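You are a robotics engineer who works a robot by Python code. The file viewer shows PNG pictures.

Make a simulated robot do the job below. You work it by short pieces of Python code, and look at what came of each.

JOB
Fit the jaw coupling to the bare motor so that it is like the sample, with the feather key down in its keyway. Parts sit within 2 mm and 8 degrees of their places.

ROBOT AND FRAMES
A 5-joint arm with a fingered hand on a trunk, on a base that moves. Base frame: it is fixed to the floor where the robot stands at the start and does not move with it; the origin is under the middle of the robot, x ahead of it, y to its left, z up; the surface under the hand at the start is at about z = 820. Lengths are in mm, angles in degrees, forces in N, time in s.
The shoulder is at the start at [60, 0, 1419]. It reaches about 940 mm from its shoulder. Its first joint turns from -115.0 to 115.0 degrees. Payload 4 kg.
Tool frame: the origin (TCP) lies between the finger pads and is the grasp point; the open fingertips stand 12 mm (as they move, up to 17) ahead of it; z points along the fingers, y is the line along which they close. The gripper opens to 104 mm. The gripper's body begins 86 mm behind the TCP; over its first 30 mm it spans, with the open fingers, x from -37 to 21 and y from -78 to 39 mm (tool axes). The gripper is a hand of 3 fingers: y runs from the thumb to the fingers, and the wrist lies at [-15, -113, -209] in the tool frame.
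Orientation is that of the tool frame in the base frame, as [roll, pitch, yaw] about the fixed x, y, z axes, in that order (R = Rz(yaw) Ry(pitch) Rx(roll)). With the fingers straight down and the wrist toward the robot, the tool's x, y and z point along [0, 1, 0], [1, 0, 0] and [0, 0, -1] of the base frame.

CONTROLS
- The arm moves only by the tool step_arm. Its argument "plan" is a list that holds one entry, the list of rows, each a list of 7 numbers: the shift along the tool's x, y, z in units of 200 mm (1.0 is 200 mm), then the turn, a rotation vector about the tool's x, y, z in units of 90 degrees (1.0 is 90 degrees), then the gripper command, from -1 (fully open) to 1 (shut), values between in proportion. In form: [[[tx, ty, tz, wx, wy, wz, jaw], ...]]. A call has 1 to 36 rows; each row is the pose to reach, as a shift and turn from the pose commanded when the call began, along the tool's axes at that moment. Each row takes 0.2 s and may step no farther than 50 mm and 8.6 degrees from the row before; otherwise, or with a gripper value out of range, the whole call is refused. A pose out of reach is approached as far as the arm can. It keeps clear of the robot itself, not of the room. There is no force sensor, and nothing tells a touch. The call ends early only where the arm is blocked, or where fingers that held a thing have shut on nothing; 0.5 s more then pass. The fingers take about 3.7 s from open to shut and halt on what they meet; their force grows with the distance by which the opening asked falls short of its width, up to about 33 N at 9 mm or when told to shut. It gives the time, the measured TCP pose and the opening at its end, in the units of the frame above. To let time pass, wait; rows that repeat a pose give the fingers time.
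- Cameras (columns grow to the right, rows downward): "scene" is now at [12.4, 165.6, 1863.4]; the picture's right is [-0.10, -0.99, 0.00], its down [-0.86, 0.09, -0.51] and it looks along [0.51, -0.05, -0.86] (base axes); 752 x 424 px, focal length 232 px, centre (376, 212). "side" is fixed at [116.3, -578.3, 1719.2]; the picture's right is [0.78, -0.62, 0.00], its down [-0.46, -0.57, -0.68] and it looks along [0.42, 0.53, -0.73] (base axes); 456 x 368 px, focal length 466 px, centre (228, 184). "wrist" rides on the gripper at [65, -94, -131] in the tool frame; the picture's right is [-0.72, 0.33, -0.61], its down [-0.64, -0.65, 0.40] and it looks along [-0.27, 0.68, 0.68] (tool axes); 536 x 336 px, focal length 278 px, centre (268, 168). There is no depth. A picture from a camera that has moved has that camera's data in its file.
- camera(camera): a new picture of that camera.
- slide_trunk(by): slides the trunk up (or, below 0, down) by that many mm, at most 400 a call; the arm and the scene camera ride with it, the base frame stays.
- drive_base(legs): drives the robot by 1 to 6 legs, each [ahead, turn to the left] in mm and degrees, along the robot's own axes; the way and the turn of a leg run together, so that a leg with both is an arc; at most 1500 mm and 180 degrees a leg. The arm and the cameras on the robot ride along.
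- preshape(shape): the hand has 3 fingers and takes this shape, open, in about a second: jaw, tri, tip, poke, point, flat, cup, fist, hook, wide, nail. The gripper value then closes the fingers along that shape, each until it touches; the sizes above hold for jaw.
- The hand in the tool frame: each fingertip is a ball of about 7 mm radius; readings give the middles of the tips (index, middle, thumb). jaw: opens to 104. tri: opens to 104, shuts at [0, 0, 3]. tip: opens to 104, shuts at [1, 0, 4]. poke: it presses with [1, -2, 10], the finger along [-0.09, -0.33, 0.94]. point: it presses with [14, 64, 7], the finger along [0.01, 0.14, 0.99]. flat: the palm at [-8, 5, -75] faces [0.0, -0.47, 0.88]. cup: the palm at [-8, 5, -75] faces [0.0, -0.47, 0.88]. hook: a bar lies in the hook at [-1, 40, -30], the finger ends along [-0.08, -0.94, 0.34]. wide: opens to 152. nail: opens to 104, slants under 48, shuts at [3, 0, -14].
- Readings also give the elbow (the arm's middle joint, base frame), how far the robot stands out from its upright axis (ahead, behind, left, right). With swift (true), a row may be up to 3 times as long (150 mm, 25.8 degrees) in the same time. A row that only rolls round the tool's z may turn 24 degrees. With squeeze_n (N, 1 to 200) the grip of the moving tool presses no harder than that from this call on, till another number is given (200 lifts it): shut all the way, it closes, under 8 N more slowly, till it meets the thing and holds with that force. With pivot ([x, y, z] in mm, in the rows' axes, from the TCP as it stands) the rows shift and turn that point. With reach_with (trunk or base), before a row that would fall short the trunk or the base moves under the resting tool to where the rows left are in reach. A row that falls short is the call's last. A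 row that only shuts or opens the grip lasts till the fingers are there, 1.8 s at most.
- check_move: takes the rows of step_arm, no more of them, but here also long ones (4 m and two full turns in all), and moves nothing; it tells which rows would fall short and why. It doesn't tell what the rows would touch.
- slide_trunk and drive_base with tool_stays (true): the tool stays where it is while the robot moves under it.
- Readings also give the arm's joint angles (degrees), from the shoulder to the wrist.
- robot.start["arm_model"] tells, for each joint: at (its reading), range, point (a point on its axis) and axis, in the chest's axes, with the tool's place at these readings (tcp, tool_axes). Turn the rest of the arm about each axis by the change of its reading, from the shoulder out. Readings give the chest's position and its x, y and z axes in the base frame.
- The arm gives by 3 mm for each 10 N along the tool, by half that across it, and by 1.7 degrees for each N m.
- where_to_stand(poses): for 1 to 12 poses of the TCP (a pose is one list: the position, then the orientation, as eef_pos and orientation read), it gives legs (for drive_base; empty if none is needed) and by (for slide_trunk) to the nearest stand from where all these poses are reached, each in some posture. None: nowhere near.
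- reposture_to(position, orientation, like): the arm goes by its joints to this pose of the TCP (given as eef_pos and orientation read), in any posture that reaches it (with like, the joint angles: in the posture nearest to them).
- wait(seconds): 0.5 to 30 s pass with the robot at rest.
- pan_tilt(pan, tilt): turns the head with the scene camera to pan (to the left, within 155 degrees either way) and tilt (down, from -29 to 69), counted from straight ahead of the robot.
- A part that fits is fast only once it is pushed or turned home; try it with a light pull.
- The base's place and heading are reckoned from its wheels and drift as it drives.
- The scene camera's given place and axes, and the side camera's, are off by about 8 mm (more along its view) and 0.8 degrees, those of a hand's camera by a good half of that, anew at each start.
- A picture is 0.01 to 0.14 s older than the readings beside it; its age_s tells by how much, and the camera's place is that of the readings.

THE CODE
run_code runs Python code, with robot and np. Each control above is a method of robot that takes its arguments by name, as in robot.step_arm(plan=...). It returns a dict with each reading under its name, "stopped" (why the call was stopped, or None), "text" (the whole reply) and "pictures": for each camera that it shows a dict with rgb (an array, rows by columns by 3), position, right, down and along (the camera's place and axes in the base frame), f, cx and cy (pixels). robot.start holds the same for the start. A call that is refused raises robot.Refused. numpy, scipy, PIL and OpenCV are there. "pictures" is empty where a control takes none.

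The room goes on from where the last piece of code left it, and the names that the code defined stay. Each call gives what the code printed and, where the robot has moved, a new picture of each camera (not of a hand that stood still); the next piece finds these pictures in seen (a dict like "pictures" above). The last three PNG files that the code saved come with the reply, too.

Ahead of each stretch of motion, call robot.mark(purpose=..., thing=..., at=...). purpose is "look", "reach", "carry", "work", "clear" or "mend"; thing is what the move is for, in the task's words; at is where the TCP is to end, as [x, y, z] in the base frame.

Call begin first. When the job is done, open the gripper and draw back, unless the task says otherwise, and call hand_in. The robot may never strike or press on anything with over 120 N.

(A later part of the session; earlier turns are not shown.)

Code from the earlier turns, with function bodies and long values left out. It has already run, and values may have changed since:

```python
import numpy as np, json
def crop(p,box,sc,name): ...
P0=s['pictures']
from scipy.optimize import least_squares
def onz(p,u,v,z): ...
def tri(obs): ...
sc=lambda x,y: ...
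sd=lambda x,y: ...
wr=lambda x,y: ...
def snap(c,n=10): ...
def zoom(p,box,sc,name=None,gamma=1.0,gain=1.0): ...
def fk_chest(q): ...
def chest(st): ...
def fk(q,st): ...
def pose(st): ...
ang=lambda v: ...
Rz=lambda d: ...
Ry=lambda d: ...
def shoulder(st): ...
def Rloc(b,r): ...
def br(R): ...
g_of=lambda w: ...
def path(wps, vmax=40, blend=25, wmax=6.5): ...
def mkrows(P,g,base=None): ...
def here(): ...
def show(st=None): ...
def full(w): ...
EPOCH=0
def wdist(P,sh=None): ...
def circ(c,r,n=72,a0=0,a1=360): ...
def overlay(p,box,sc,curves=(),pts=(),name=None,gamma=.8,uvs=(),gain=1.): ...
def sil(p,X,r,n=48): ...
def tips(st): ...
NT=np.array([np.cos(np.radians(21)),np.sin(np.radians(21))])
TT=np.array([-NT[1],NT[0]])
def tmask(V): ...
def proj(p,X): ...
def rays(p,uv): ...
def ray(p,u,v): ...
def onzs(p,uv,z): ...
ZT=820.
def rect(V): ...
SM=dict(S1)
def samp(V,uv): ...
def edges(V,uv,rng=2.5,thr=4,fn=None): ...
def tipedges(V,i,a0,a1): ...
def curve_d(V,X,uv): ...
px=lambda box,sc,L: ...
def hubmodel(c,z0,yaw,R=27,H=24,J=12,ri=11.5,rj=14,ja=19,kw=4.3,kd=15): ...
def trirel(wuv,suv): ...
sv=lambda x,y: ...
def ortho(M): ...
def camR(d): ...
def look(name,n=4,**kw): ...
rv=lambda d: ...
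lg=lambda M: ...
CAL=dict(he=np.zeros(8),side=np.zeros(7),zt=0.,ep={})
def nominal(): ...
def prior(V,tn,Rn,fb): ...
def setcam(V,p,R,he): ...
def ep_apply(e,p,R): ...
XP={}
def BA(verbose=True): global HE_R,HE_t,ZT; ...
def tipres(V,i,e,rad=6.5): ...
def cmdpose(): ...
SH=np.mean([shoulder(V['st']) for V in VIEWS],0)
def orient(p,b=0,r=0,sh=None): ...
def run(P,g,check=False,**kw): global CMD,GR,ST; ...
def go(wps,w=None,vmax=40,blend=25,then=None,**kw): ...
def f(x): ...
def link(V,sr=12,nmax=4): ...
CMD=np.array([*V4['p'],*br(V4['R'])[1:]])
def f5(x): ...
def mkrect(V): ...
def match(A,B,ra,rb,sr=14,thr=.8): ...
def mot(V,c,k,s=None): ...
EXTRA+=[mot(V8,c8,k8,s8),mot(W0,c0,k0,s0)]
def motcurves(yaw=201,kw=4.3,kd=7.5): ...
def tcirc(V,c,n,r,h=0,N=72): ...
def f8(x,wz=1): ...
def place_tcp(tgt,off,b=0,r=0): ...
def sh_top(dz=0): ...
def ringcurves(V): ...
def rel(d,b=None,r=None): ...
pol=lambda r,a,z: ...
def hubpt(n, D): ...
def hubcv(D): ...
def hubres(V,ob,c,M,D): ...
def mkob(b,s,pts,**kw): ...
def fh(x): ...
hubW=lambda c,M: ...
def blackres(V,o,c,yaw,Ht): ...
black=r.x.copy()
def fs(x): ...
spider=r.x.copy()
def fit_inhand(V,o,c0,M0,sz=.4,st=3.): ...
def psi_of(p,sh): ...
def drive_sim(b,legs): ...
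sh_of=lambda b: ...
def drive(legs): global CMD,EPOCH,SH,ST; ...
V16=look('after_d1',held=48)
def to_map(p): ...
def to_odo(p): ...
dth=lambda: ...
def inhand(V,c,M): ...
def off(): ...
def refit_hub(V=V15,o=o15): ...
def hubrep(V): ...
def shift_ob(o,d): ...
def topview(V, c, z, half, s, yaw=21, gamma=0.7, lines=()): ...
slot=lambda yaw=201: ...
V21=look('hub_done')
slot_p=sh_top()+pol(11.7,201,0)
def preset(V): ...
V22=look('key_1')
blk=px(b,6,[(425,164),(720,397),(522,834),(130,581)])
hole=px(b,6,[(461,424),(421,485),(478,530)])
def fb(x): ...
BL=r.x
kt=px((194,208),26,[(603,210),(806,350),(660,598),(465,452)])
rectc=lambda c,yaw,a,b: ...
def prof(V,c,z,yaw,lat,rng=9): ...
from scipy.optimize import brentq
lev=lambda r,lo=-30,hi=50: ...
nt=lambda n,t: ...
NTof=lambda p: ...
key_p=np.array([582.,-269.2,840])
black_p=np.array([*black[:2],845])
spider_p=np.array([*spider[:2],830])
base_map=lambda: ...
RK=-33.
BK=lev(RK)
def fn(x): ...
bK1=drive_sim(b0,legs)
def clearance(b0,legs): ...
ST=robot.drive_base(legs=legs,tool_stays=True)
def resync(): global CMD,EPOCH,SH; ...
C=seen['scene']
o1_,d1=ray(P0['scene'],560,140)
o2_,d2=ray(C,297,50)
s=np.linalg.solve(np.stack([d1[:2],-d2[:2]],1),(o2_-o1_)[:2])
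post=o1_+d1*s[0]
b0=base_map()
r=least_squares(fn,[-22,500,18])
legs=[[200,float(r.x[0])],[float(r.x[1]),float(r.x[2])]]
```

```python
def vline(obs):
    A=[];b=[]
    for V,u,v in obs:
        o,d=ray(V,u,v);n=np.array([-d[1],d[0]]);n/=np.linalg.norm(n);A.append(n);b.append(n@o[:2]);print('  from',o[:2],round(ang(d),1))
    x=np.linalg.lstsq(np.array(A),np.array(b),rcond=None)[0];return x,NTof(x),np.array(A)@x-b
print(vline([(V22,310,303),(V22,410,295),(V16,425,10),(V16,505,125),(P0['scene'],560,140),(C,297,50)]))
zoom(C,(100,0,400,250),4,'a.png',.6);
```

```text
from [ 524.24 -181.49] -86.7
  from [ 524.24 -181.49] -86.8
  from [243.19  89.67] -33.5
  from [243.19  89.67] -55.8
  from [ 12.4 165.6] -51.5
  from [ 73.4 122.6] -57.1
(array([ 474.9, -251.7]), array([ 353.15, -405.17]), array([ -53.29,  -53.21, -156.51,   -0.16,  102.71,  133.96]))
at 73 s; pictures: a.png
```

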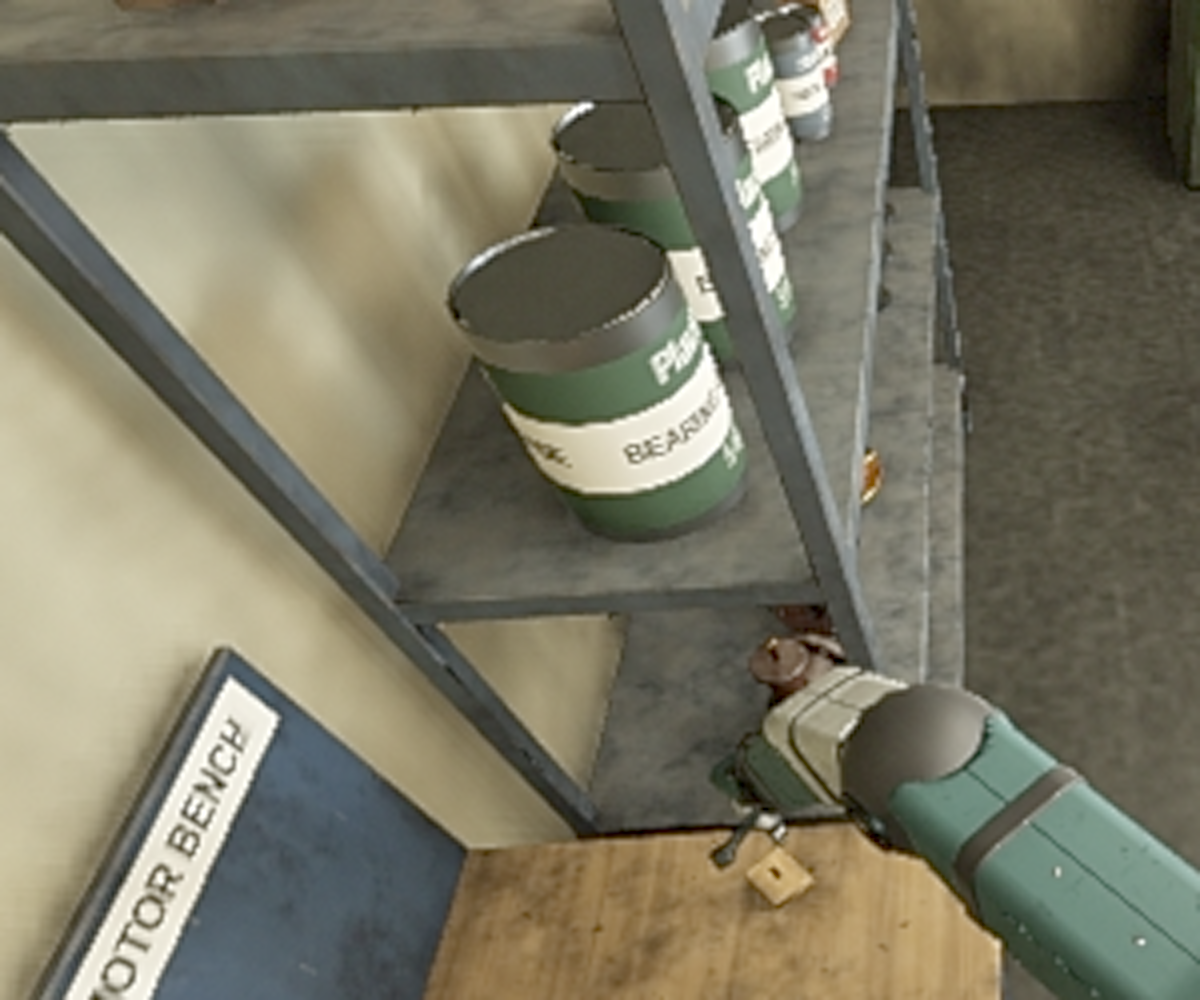

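```python
print(vline([(V22,310,303),(V22,410,295),(P0['scene'],560,138),(C,275,42)]))
c=nt(440,235);loc=Rz(-b0[2])@(c-[b0[0],b0[1],0]);b=np.array(b0)
tr=[]
for s,t in legs:
    for i in range(4): b=drive_sim(b,[[s/4,t/4]]);tr.append(NTof(Rz(b[2])@loc+[b[0],b[1],0]).round())
print(tr)
EPOCH+=1
c=to_odo(c);wp=[(480,-40,1012,BK/2,RK/2),(c[0],c[1],1015,BK,RK)]
go(wp,vmax=42,blend=80,check=True)
```

```text
from [ 524.24 -181.49] -86.7
  from [ 524.24 -181.49] -86.8
  from [ 12.4 165.6] -51.3
  from [ 73.4 122.6] -53.3
(array([ 542.3 , -500.27]), array([ 327.  , -661.39]), array([-0.28,  0.09, -3.11,  3.27]))
[array([450., 137.]), array([450.,  39.]), array([441., -59.]), array([ 423., -156.]), array([ 389., -227.]), array([ 361., -300.]), array([ 341., -376.]), array([ 327., -454.])]
21 would fall short: row 20, 21 (row 20: the arm would meet the robot's body; short by 24.0 mm and 3.0 degrees; no clear posture reaches the last pose from here; with reach_with the robot looks for a place from which the rows are in reach)
fingertips at the last pose, as now bent (base frame): [[341.0, 386.0, 1010.0], [324.0, 369.0, 1061.0], [327.0, 351.0, 1011.0]]
at 73 s; pictures: scene, wrist, side
```

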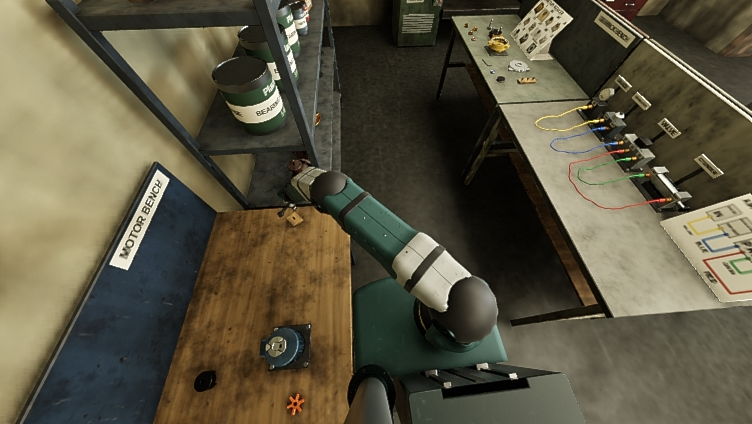

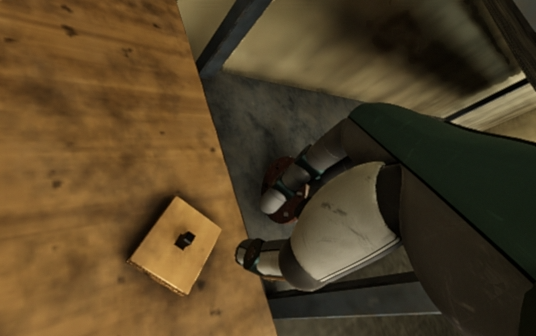

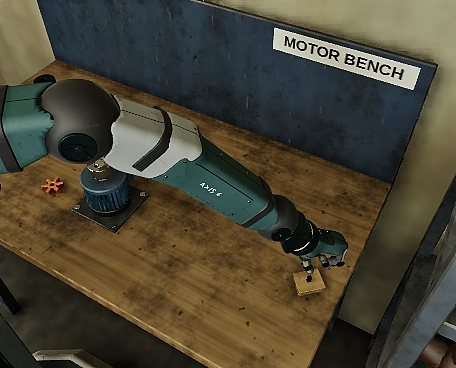

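```python
def fn(x):
    b=drive_sim(b0,[[200,x[0]],[x[1],x[2]]]);s=sh_of(b)
    return [ang(orient(key_p,BK,RK,s)[:,1])-63.9,(NTof(b)[0]+170)/10,b[2]+55]
r=least_squares(fn,[-22,500,18]);legs=[[200,float(r.x[0])],[float(r.x[1]),float(r.x[2])]];bK1=drive_sim(b0,legs);print(legs,bK1,NTof(bK1),clearance(b0,legs))
c=nt(440,130);loc=Rz(-b0[2])@(c-[b0[0],b0[1],0]);b=np.array(b0);tr=[]
for s,t in legs:
    for i in range(4): b=drive_sim(b,[[s/4,t/4]]);tr.append(NTof(Rz(b[2])@loc+[b[0],b[1],0]).round())
print(tr)
c=to_odo(c);wp=[(490,-50,1008,BK/2,RK/2),(c[0],c[1],1012,BK,RK)]
go(wp,vmax=42,blend=80,check=True)
kq=to_odo(Rz(b0[2])@Rz(-bK1[2])@(key_p-[bK1[0],bK1[1],0])+[b0[0],b0[1],0]);print(kq)
go(wp+[(kq[0]-20,kq[1]+40,842,BK,RK)],vmax=42,blend=80,check=True)
```

```text
[[200, -31.2478459411134], [505.2137776283883, 43.55974952806558]] [  49.27 -602.71  -55.  ] [-170.   -580.34] 70.40197916532208
[array([438.,  12.]), array([ 419., -104.]), array([ 385., -216.]), array([ 336., -323.]), array([ 320., -351.]), array([ 310., -382.]), array([ 306., -413.]), array([ 308., -445.])]
18 every row is in reach
fingertips at the last pose, as now bent (base frame): [[380.0, 286.0, 1007.0], [360.0, 273.0, 1058.0], [359.0, 254.0, 1008.0]]
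[509.84 275.78 840.  ]
22 every row is in reach
fingertips at the last pose, as now bent (base frame): [[501.0, 329.0, 837.0], [480.0, 317.0, 888.0], [478.0, 299.0, 838.0]]
at 73 s; pictures: scene, wrist, side
```

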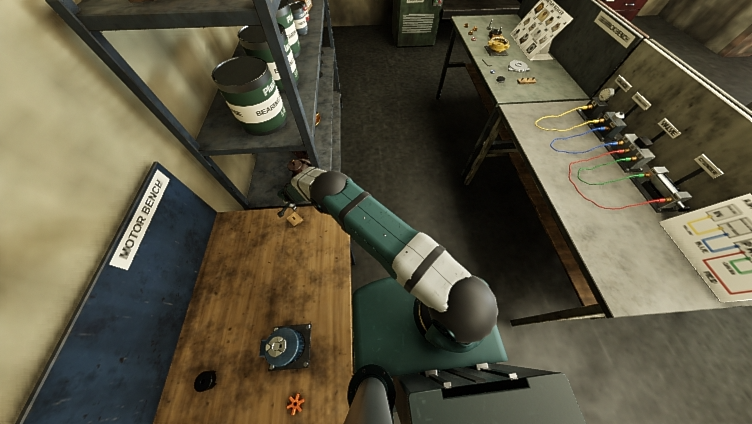

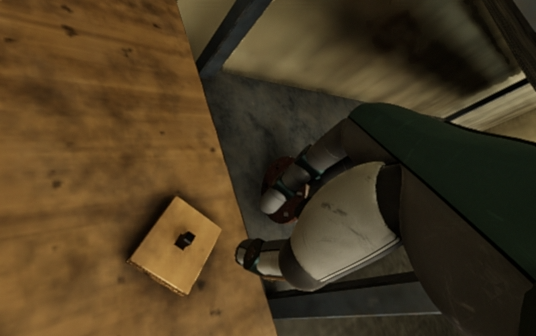

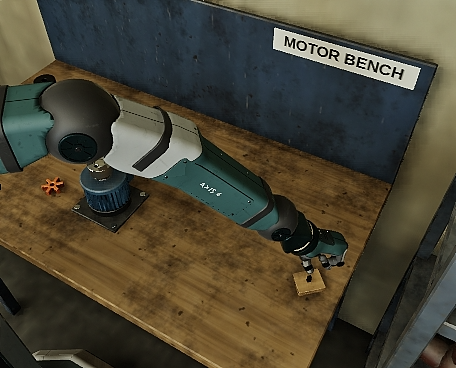

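```python
c=to_odo(nt(450,100));wp=[(490,-50,1010,BK/2,RK/2),(c[0],c[1],1012,BK,RK)]
robot.mark(purpose='reach',thing='feather key',at=[586,-275,845])
go(wp,vmax=42,blend=80)
V23=look('pre_d3');preset(V23);link(V23,nmax=2);BA(False);print(CAL['ep'])
b0=base_map();r=least_squares(fn,[-22,500,18]);legs=[[200,float(r.x[0])],[float(r.x[1]),float(r.x[2])]];print(legs)
drive(legs);CAL['ep'][EPOCH]=CAL['ep'][EPOCH-1].copy();print(ST['text'][-120:])
V24=look('after_d3');preset(V24);link(V24,sr=35,nmax=2)
zoom(V23,(0,0,536,336),2,'a.png');
```

```text
t 77.2 stop None tcp [ 390.7  245.3 1010.8] psi,b,r [ 27.4    4.79 -33.19] w 23.4 tips [[-0.2, 18.1, 3.6], [-9.4, -3.2, -47.6], [0.1, -20.3, 3.2]] q [-95.7, 48.9, 0.0, 121.2, 0.0, -31.8, -33.1] chest [-84.5, 73.3, 1359.8] base [-84.9, 73.1, -68.3]
err [ 0.84 -1.28 -1.2 ]
  shaft_2 62 [-0.44 -0.03] [0.64 0.5 ]
  shaft_3 60 [ 0.25 -0.22] [0.7  0.48]
  side 15 [ 0.3  -2.61] [0.52 0.43]
{1: array([-3.72,  8.55,  0.72]), 2: array([-5.07,  7.63,  0.86]), 3: array([-3.51,  7.06,  0.88])}
[[200, -31.617910662011106], [505.16723898444354, 43.8930586442849]]
t 82.0 stop None tcp [ 460.3 -368.6 1009.9] psi,b,r [ 36.99   4.79 -32.86] w 23.4 tips [[-0.2, 18.1, 3.6], [-9.4, -3.2, -47.6], [0.1, -20.3, 3.2]] q [-95.8, 48.9, 0.0, 121.2, 0.0, -31.9, -32.9] chest [19.4, -617.0, 1359.4] base [20.4, -616.4, -58.7]
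cmd [ 459.44 -369.19 1011.56    4.94  -33.  ] err [ 0.86  0.59 -1.66]
chest axes: [[0.5175, -0.8557, -0.0005], [0.8557, 0.5175, -0.0003], [0.0005, -0.0003, 1.0]]
head pan, tilt: [-6.0, 59.3]
  after_d1 59 [  5.41 -17.9 ] [0.36 0.5 ]
  key_1 2 [ 4.28 -5.97] [0.3  0.12]
  side 95 [ 3.09 -7.16] [0.71 0.3 ]
at 82 s; pictures: scene, wrist, side, a.png
```

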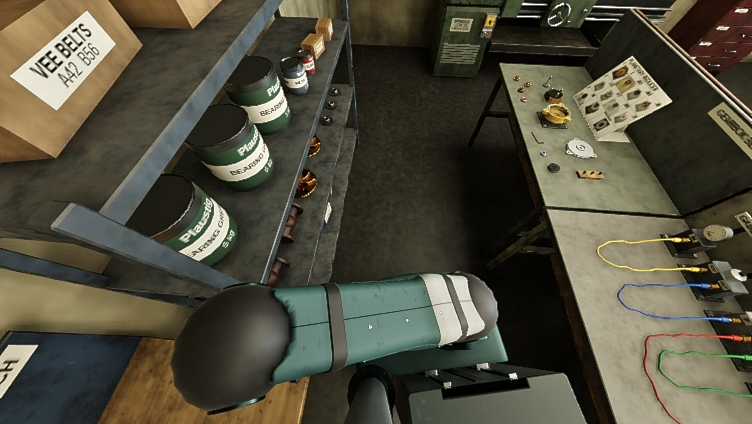

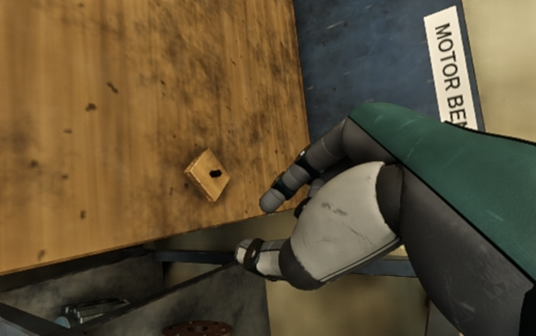

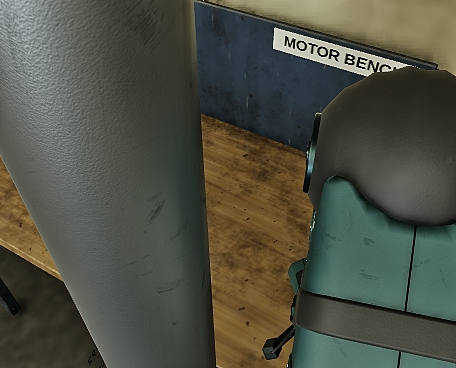

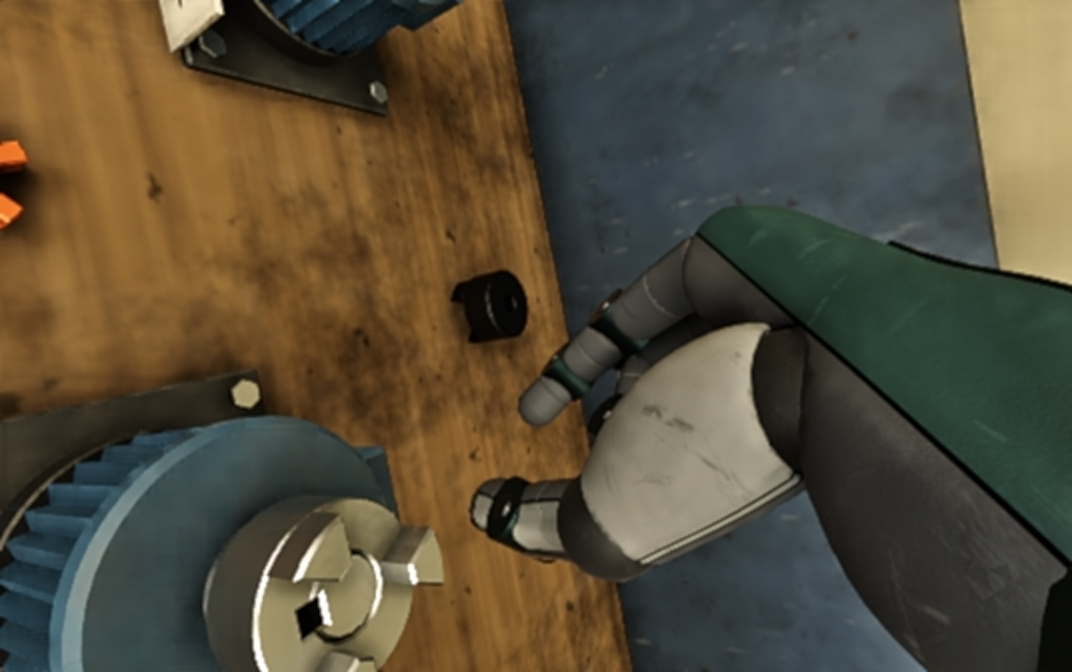

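```python
BA()
r=least_squares(fb,BL);BL=r.x;print(BL,r.fun.std())
zoom(V24,(178,142,238,206),16,'b.png',.7)
kc,e=tri([(V22,*kt.mean(0)),(V21,392+560/20,292+537/20),(V24,219.3,173.0)]);print('key top',kc,e)
def roll_for(p,yaw): return brentq(lambda r:ang(orient(p,lev(r),r)[:,1])+dth()-yaw,-55,10)
kq=to_odo(kc);RK=roll_for(kq,BL[2]+90);BK=lev(RK);print(RK,BK)
t=kq+[0,0,20]-off();wp=[(t[0]-8,t[1]-6,t[2]+30,BK,RK),(*t,BK,RK)]
go(wp,vmax=30,check=True)
```

```text
rms 0.54 n 4394 he [ 1.91 -0.6  -3.07  0.32 -0.15  0.26  0.23  0.05] sd [0.37 0.49 0.6  0.02 0.02 0.05 0.21 0.06] zt 820.07 0.58 ep {1: array([-3.69,  8.54,  0.72]), 2: array([-5.07,  7.51,  0.88]), 3: array([-3.53,  7.05,  0.88]), 4: array([-1.54, -0.15,  1.  ])}
last d [-0.   -0.    0.1  -0.01  0.02  0.  ] p [ 468.73 -367.02 1010.4 ] d rms [0.31 0.3  0.24 0.03 0.03 0.02]
{'mx': (358.43, 0.55), 'my': (209.54, 0.37), 'zs': (964.1, 0.68), 'rs': (11.86, 0.16), 'zc': (930.33, 0.69), 'rc': (22.05, 0.14), 'zk': (925.51, 0.85), 'rk': (53.83, 0.34)}
[ 581.57 -269.04  -26.09   30.68   25.54   10.14    4.66    4.26] 0.30451782715644277
key top [ 581.05 -267.16  847.02] [array([-1., -0.]), array([0.3, 0.2]), array([0. , 0.3])]
-32.197191070329794 4.683163216770964
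10 every row is in reach
fingertips at the last pose, as now bent (base frame): [[583.0, -255.0, 863.0], [564.0, -271.0, 914.0], [565.0, -289.0, 864.0]]
at 82 s; pictures: scene, wrist, side, b.png
```

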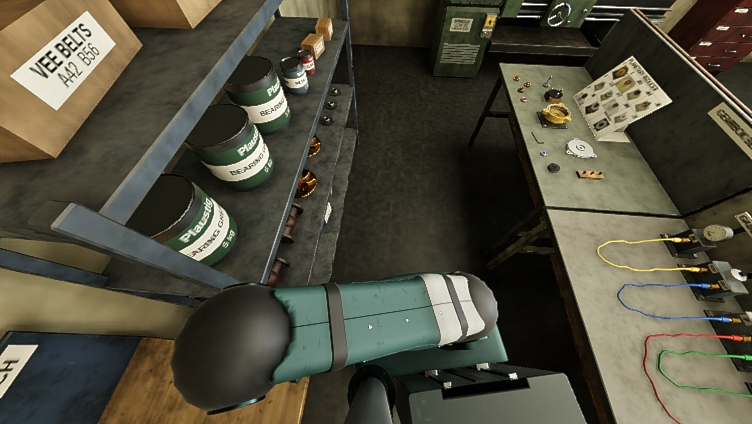

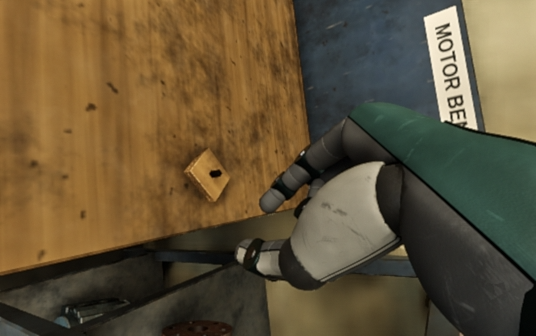

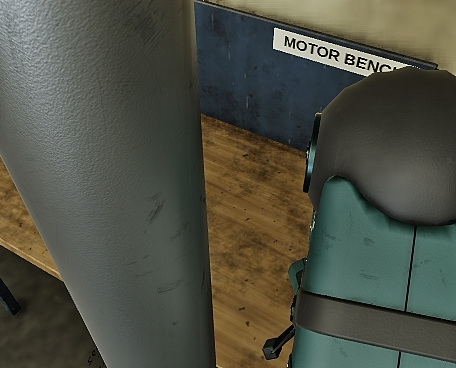

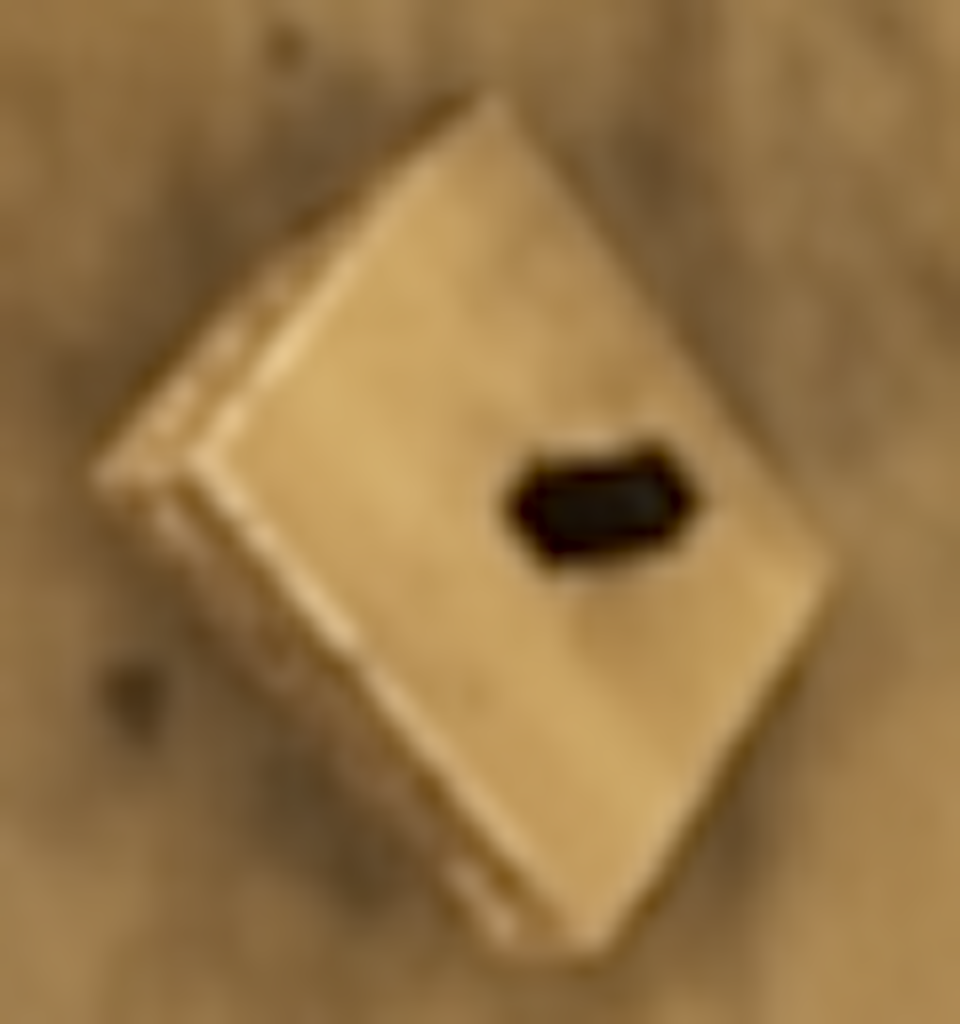

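```python
kc=np.array([581.7,-269.0,845.]);kq=to_odo(kc);RK=roll_for(kq,BL[2]+90);BK=lev(RK)
PIN=np.array([0.2,-0.8,3.5])
t=place_tcp(kq+[0,0,13],PIN,BK,RK)-off();wp=[(t[0]-6,t[1]-5,t[2]+28,BK,RK),(*t,BK,RK)]
go(wp,vmax=30,w=20)
V25=look('key_2');preset(V25);link(V25,nmax=3);BA()
def boxcv(c,M,a,b,h):
    T=lambda L:np.array(L)@M.T+c
    q=[[a,b],[a,-b],[-a,-b],[-a,b],[a,b]]
    return [T([[x,y,0] for x,y in q]),T([[x,y,-h] for x,y in q])]+[T([[x,y,0],[x,y,-h]]) for x,y in q[:4]]
tipsV=lambda V:[(V['p']+V['R']@np.array(t),6.5) for t in V['st']['fingertips']]
overlay(V25,(150,150,320,310),6,boxcv(kc,Rz(BL[2]),4,3.5,15)+boxcv([*BL[:2],ZT+BL[5]],Rz(BL[2]),BL[3],BL[4],BL[5])[:2],tipsV(V25),'a.png',.7);zoom(V25,(205,190,295,280),11,'b.png',.55);
```

```text
t 84.5 stop None tcp [ 572.2 -272.5  861.4] psi,b,r [ 37.63   4.45 -32.44] w 19.9 tips [[0.0, 16.5, 3.7], [-9.4, -3.2, -47.6], [0.3, -18.2, 2.0]] q [-96.5, 82.4, 0.0, 72.1, 0.0, -15.9, -32.4] chest [20.7, -615.7, 1359.5] base [20.4, -616.4, -58.7]
err [-1.32 -0.55 -1.1 ]
  after_d3 48 [-0.17  8.11] [0.64 0.58]
  after_d1 28 [ 6.11 -9.43] [0.94 0.45]
  side 22 [2.49 0.81] [0.17 0.2 ]
rms 0.54 n 4590 he [ 1.8  -0.51 -2.92  0.31 -0.14  0.28  0.13  0.02] sd [0.35 0.48 0.59 0.02 0.02 0.04 0.2  0.06] zt 819.99 0.57 ep {1: array([-3.66,  8.61,  0.72]), 2: array([-5.04,  7.54,  0.87]), 3: array([-3.54,  7.  ,  0.88]), 4: array([-1.32, -0.59,  0.99])}
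last d [ 0.33 -0.26  0.16  0.12 -0.08  0.03] p [ 580.58 -268.79  861.72] d rms [0.31 0.31 0.24 0.04 0.04 0.02]
{'mx': (358.57, 0.53), 'my': (209.5, 0.36), 'zs': (964.03, 0.67), 'rs': (11.85, 0.16), 'zc': (930.27, 0.68), 'rc': (22.05, 0.14), 'zk': (925.44, 0.84), 'rk': (53.82, 0.34)}
at 84 s; pictures: scene, wrist, side, a.png, b.png
```

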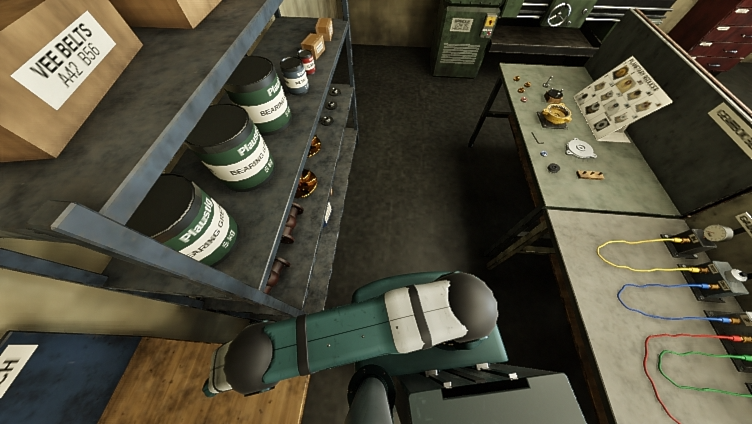

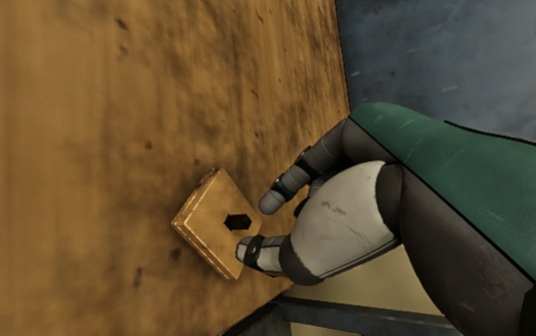

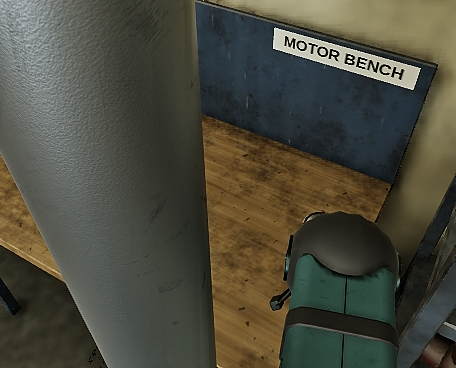

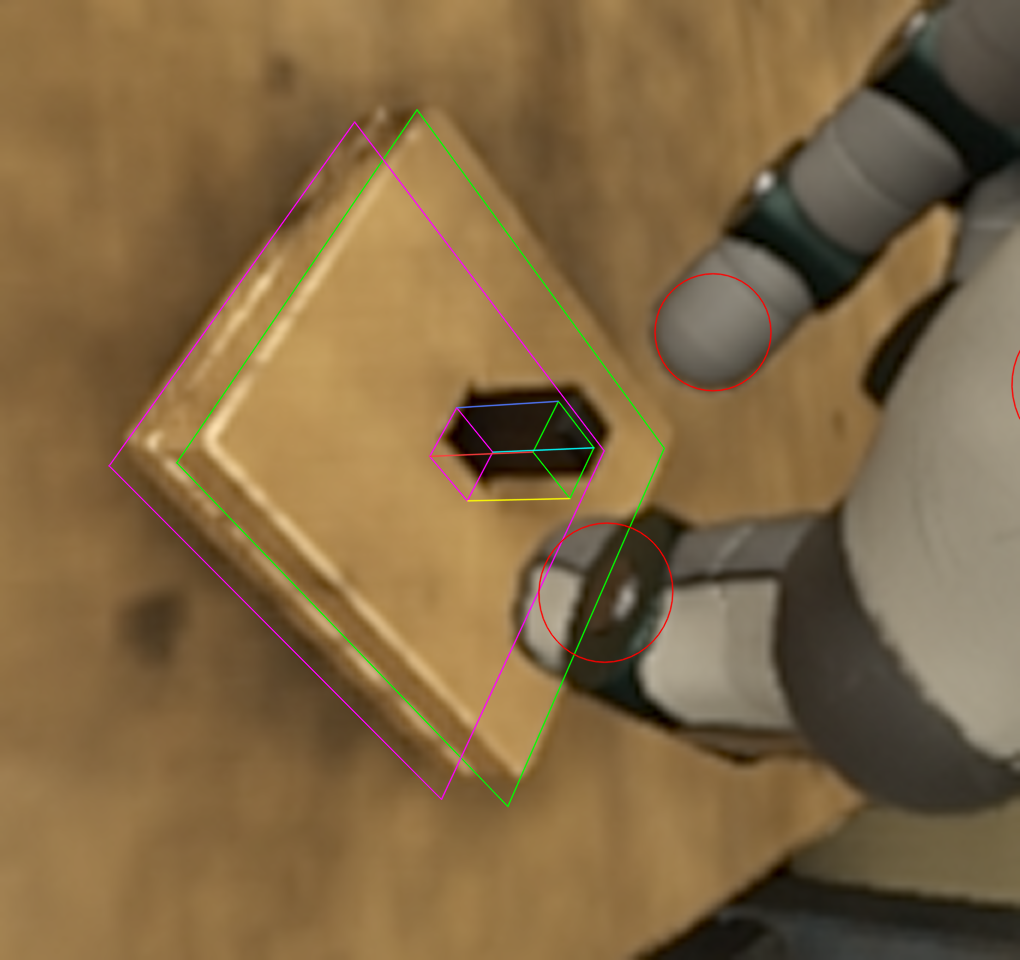

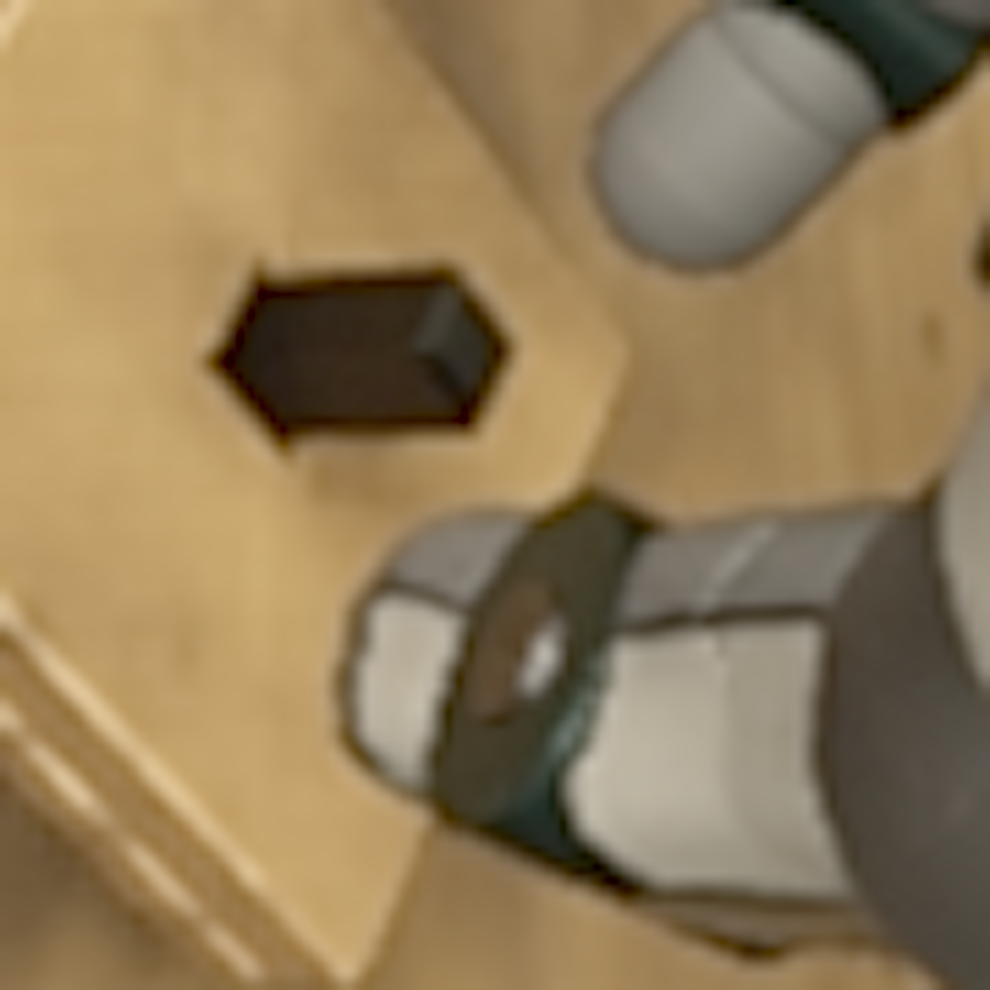

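```python
def cornres(V,obs):
    def fn(P):
        o=[]
        for (kind,sx,sy),uv in obs.items():
            M=Rz(P['byaw'])
            if kind=='t':X=M@[sx*P['ba'],sy*P['bb'],0]+[P['bx'],P['by'],P['bz']]
            if kind=='h':X=M@[sx*P['ha'],sy*P['hb'],0]+[P['bx'],P['by'],P['bz']]
            if kind=='k':X=M@[sx*P['ka'],sy*P['kb'],0]+[P['kx'],P['ky'],P['kz']]
            o.append((proj(V,X)-uv)/.4)
        return np.concatenate(o)
    return ([V['name']],fn)
c22={('t',1,1):blk[0],('t',1,-1):blk[1],('t',-1,-1):blk[2],('t',-1,1):blk[3],('h',1,1):hole[0],('h',-1,1):hole[1],('h',-1,-1):hole[2],('k',1,1):kt[0],('k',1,-1):kt[1],('k',-1,-1):kt[2],('k',-1,1):kt[3]}
a=px((150,150),6,[(432,104),(675,432),(522,778),(203,438)]);h_=px((205,190),11,[(258,258),(203,362),(287,455)]);k_=px((205,190),11,[(452,262),(518,348),(472,435),(412,348)])
c25={('t',1,1):a[0],('t',1,-1):a[1],('t',-1,-1):a[2],('t',-1,1):a[3],('h',1,1):h_[0],('h',-1,1):h_[1],('h',-1,-1):h_[2],('k',1,1):k_[0],('k',1,-1):k_[1],('k',-1,-1):k_[2],('k',-1,1):k_[3]}
a=px((178,142),16,[(492,92),(842,560),(592,968),(188,460)])
c24={('t',1,1):a[0],('t',1,-1):a[1],('t',-1,-1):a[2],('t',-1,1):a[3],('k',1,-1):px((178,142),16,(705,503)),('h',-1,1):px((178,142),16,(497,505))}
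XP.update(bx=582,by=-267,bz=830,byaw=-26,ba=30,bb=25,ha=4.6,hb=4.1,kx=582,ky=-267,kz=845,ka=4,kb=3.5)
EXTRA+=[cornres(V22,c22),cornres(V25,c25),cornres(V24,c24)];BA()
kc=np.array([XP['kx'],XP['ky'],XP['kz']])
overlay(V25,(150,150,320,310),6,boxcv(kc,Rz(XP['byaw']),4,3.5,15)+boxcv([XP['bx'],XP['by'],XP['bz']],Rz(XP['byaw']),XP['ba'],XP['bb'],XP['bz']-ZT)[:2],tipsV(V25),'a.png',.7)
print(ang(V25['R'][:,1]),V25['R'][2,1]*57.3)
```

```text
rms 5.69 n 4646 he [ 1.8  -0.52 -2.91  0.31 -0.15  0.28  0.13  0.02] sd [0.35 0.48 0.59 0.02 0.02 0.04 0.2  0.06] zt 819.99 0.57 ep {1: array([-3.65,  8.61,  0.72]), 2: array([-5.25,  7.35,  0.91]), 3: array([-3.54,  7.  ,  0.88]), 4: array([-1.32, -0.58,  0.99])}
last d [ 0.33 -0.26  0.16  0.12 -0.09  0.03] p [ 580.58 -268.77  861.72] d rms [0.31 0.31 0.24 0.04 0.04 0.02]
{'mx': (358.57, 0.53), 'my': (209.5, 0.36), 'zs': (964.03, 0.67), 'rs': (11.85, 0.16), 'zc': (930.26, 0.68), 'rc': (22.05, 0.14), 'zk': (925.44, 0.84), 'rk': (53.82, 0.34), 'bx': (582.93, 0.49), 'by': (-271.26, 0.45), 'bz': (825.93, 0.69), 'byaw': (-25.82, 0.38), 'ba': (31.12, 0.46), 'bb': (25.88, 0.44), 'ha': (4.26, 0.22), 'hb': (4.5, 0.18), 'kx': (579.26, 0.5), 'ky': (-265.04, 0.48), 'kz': (852.46, 0.68), 'ka': (3.56, 0.16), 'kb': (3.0, 0.16)}
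64.04664188700482 -0.14415044182954245
at 84 s; pictures: a.png
```

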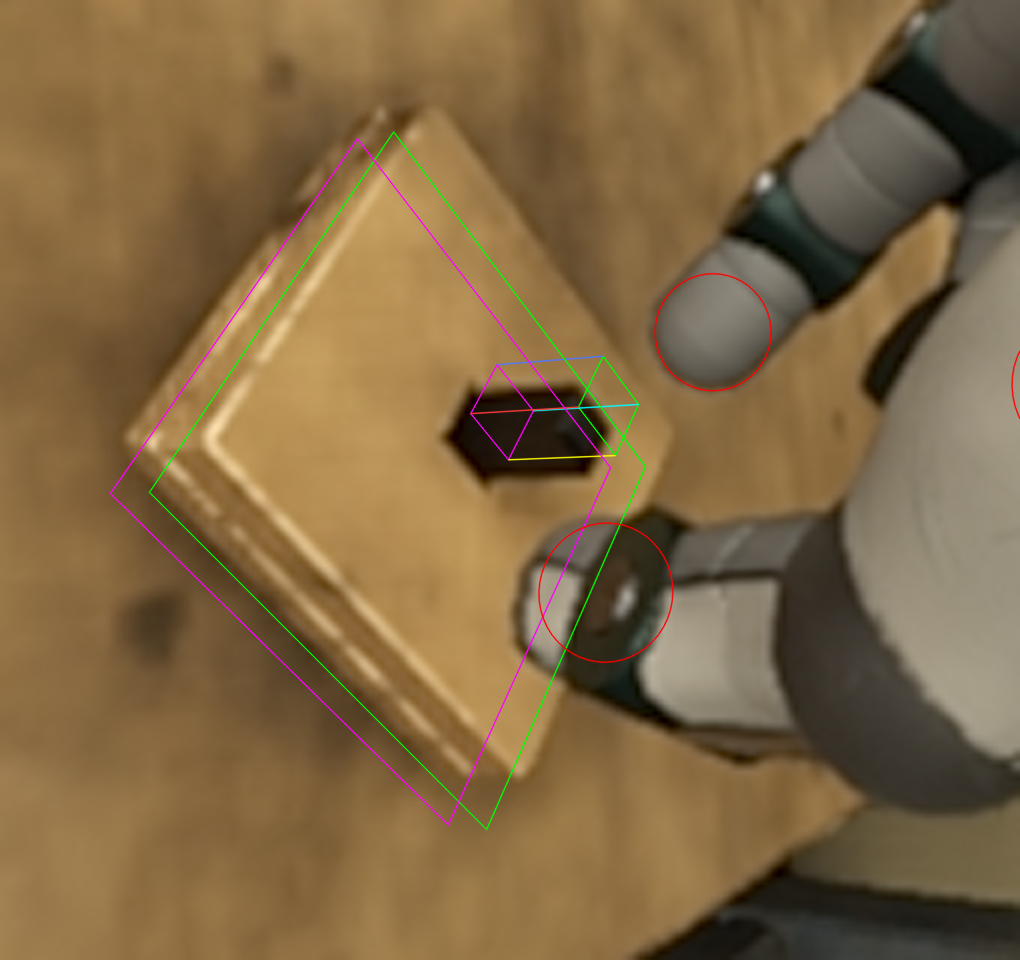

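```python
rot90=lambda c:{(k,-sy,sx):v for (k,sx,sy),v in c.items()}
EXTRA=EXTRA[:-2]+[cornres(V25,rot90(c25)),cornres(V24,rot90(c24))]
XP.update(bx=582,by=-267,bz=830,byaw=-26,ba=30,bb=25,ha=4.6,hb=4.1,kx=582,ky=-267,kz=845,ka=4,kb=3.5);BA()
kc=np.array([XP['kx'],XP['ky'],XP['kz']])
overlay(V25,(150,150,320,310),6,boxcv(kc,Rz(XP['byaw']),4,3.5,15)+boxcv([XP['bx'],XP['by'],XP['bz']],Rz(XP['byaw']),XP['ba'],XP['bb'],XP['bz']-ZT)[:2],tipsV(V25),'a.png',.7)
print(ang(V25['R'][:,1]),V25['R'][2,1]*57.3)
```

```text
rms 0.55 n 4646 he [ 1.74 -0.49 -2.88  0.31 -0.14  0.28  0.09  0.03] sd [0.35 0.48 0.59 0.02 0.02 0.04 0.2  0.06] zt 819.97 0.57 ep {1: array([-3.65,  8.61,  0.72]), 2: array([-4.33,  8.03,  0.79]), 3: array([-3.56,  6.99,  0.88]), 4: array([-1.37, -0.66,  0.99])}
last d [ 0.32 -0.29  0.22  0.11 -0.08  0.03] p [ 580.49 -268.89  861.78] d rms [0.31 0.31 0.25 0.03 0.04 0.02]
{'mx': (358.59, 0.53), 'my': (209.48, 0.36), 'zs': (964.01, 0.67), 'rs': (11.85, 0.16), 'zc': (930.25, 0.68), 'rc': (22.05, 0.14), 'zk': (925.43, 0.84), 'rk': (53.82, 0.34), 'bx': (580.39, 0.45), 'by': (-267.33, 0.4), 'bz': (833.31, 0.62), 'byaw': (-26.1, 0.16), 'ba': (29.92, 0.12), 'bb': (24.86, 0.11), 'ha': (4.64, 0.14), 'hb': (4.02, 0.13), 'kx': (580.73, 0.46), 'ky': (-267.25, 0.41), 'kz': (848.1, 0.62), 'ka': (3.91, 0.11), 'kb': (3.24, 0.1)}
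64.04678300892579 -0.1552576917806849
at 84 s; pictures: a.png
```

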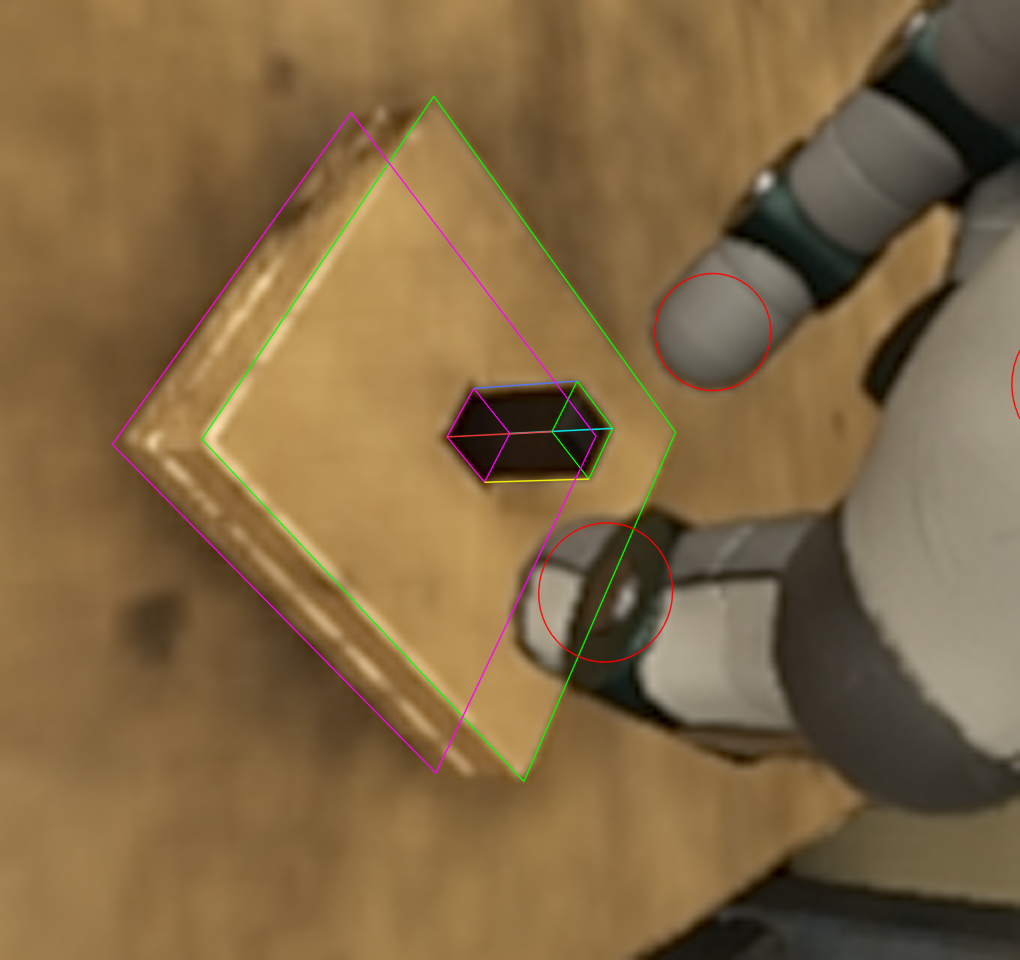

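```python
PIN=np.array([0.3,-0.2,3.5])
def pin_now(V): return V['p']+V['R']@PIN
d=Rz(-dth())@(kc-[0,0,4.8]-pin_now(V25));print(d)
robot.mark(purpose='reach',thing='feather key',at=[float(v) for v in CMD[:3]+d])
go([rel([d[0],d[1],d[2]*.4]),rel(d)],vmax=6,blend=3)
V26=look('key_3');preset(V26);link(V26,nmax=1);BA(False);kc=np.array([XP['kx'],XP['ky'],XP['kz']])
print('pin - key top (block axes: across, along pinch, z)',Rz(-XP['byaw'])@(pin_now(V26)-kc))
overlay(V26,(215,180,305,290),9,boxcv(kc,Rz(XP['byaw']),4,3.5,15),tipsV(V26),'a.png',.7);
```

```text
[ -0.5    2.26 -15.1 ]
t 85.9 stop None tcp [ 572.7 -268.7  846.7] psi,b,r [ 37.81   4.49 -32.24] w 19.9 tips [[0.0, 16.5, 3.7], [-9.4, -3.2, -47.6], [0.3, -18.2, 2.0]] q [-96.7, 85.1, 0.0, 69.1, 0.0, -15.8, -32.2] chest [20.7, -615.7, 1359.5] base [20.4, -616.4, -58.7]
err [-0.32  1.   -0.7 ]
  after_d3 41 [-2.96  6.04] [0.11 0.22]
  side 19 [-0.09 -1.08] [0.59 0.28]
pin - key top (block axes: across, along pinch, z) [-0.16  0.42 -5.16]
at 86 s; pictures: scene, wrist, side, a.png
```

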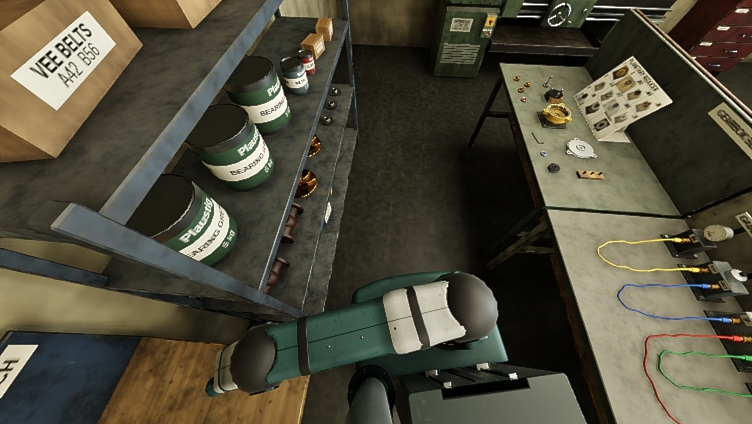

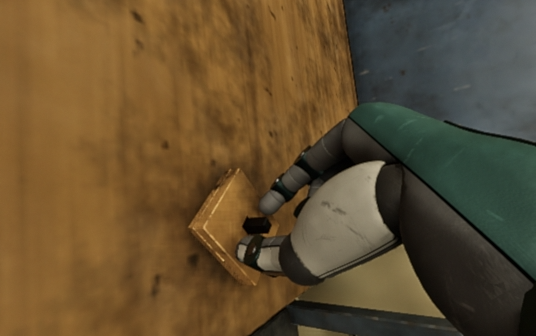

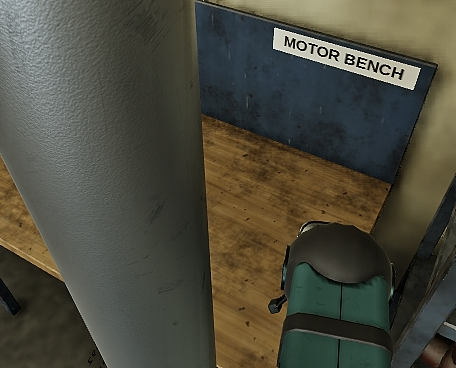

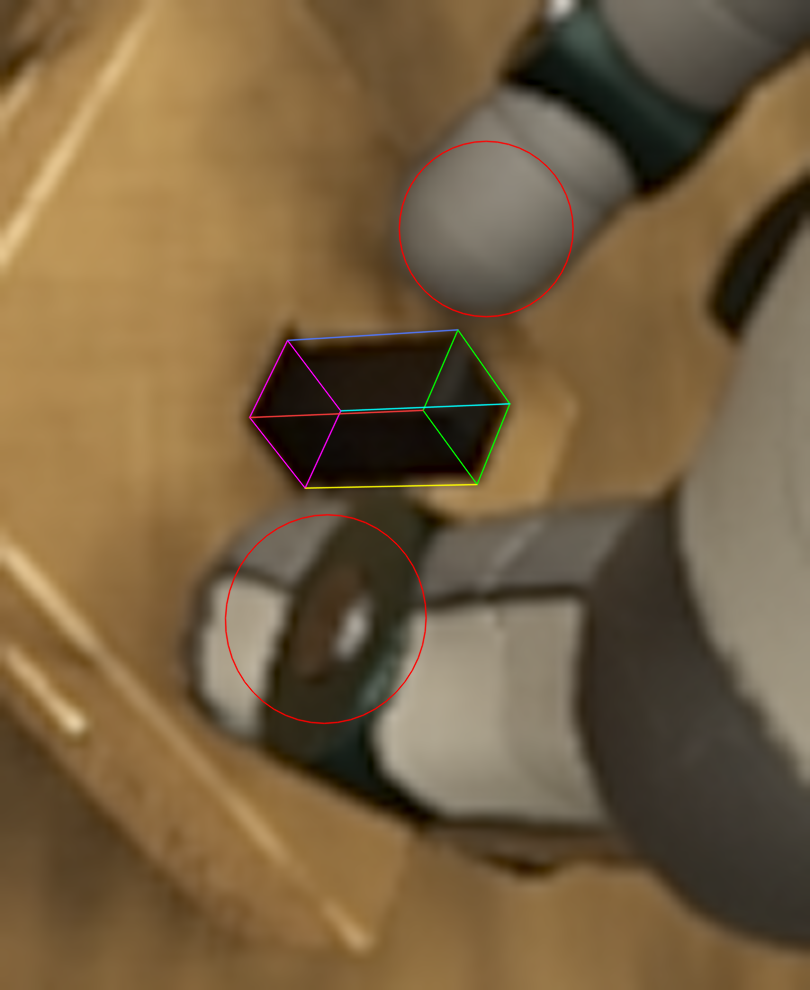

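```python
go([],then=[0,0],squeeze_n=7)
V27=look('key_grip');preset(V27);link(V27,nmax=1);BA(False)
overlay(V27,(215,180,305,290),9,boxcv(kc,Rz(XP['byaw']),4,3.5,15),tipsV(V27),'a.png',.6);
```

```text
t 87.3 stop None tcp [ 572.5 -268.9  846.5] psi,b,r [ 37.73   4.41 -32.3 ] w 4.9 tips [[0.9, 7.8, 4.4], [-8.8, -3.7, -51.8], [0.2, -9.3, 2.7]] q [-96.7, 85.1, 0.0, 69.2, 0.0, -15.8, -32.2] chest [20.8, -615.7, 1359.5] base [20.4, -616.4, -58.7]
err [-0.52  0.8  -0.9 ]
  key_3 41 [0.8  0.54] [0.35 0.34]
  side 19 [ 0.62 -0.6 ] [0.37 0.14]
at 87 s; pictures: scene, wrist, side, a.png
```

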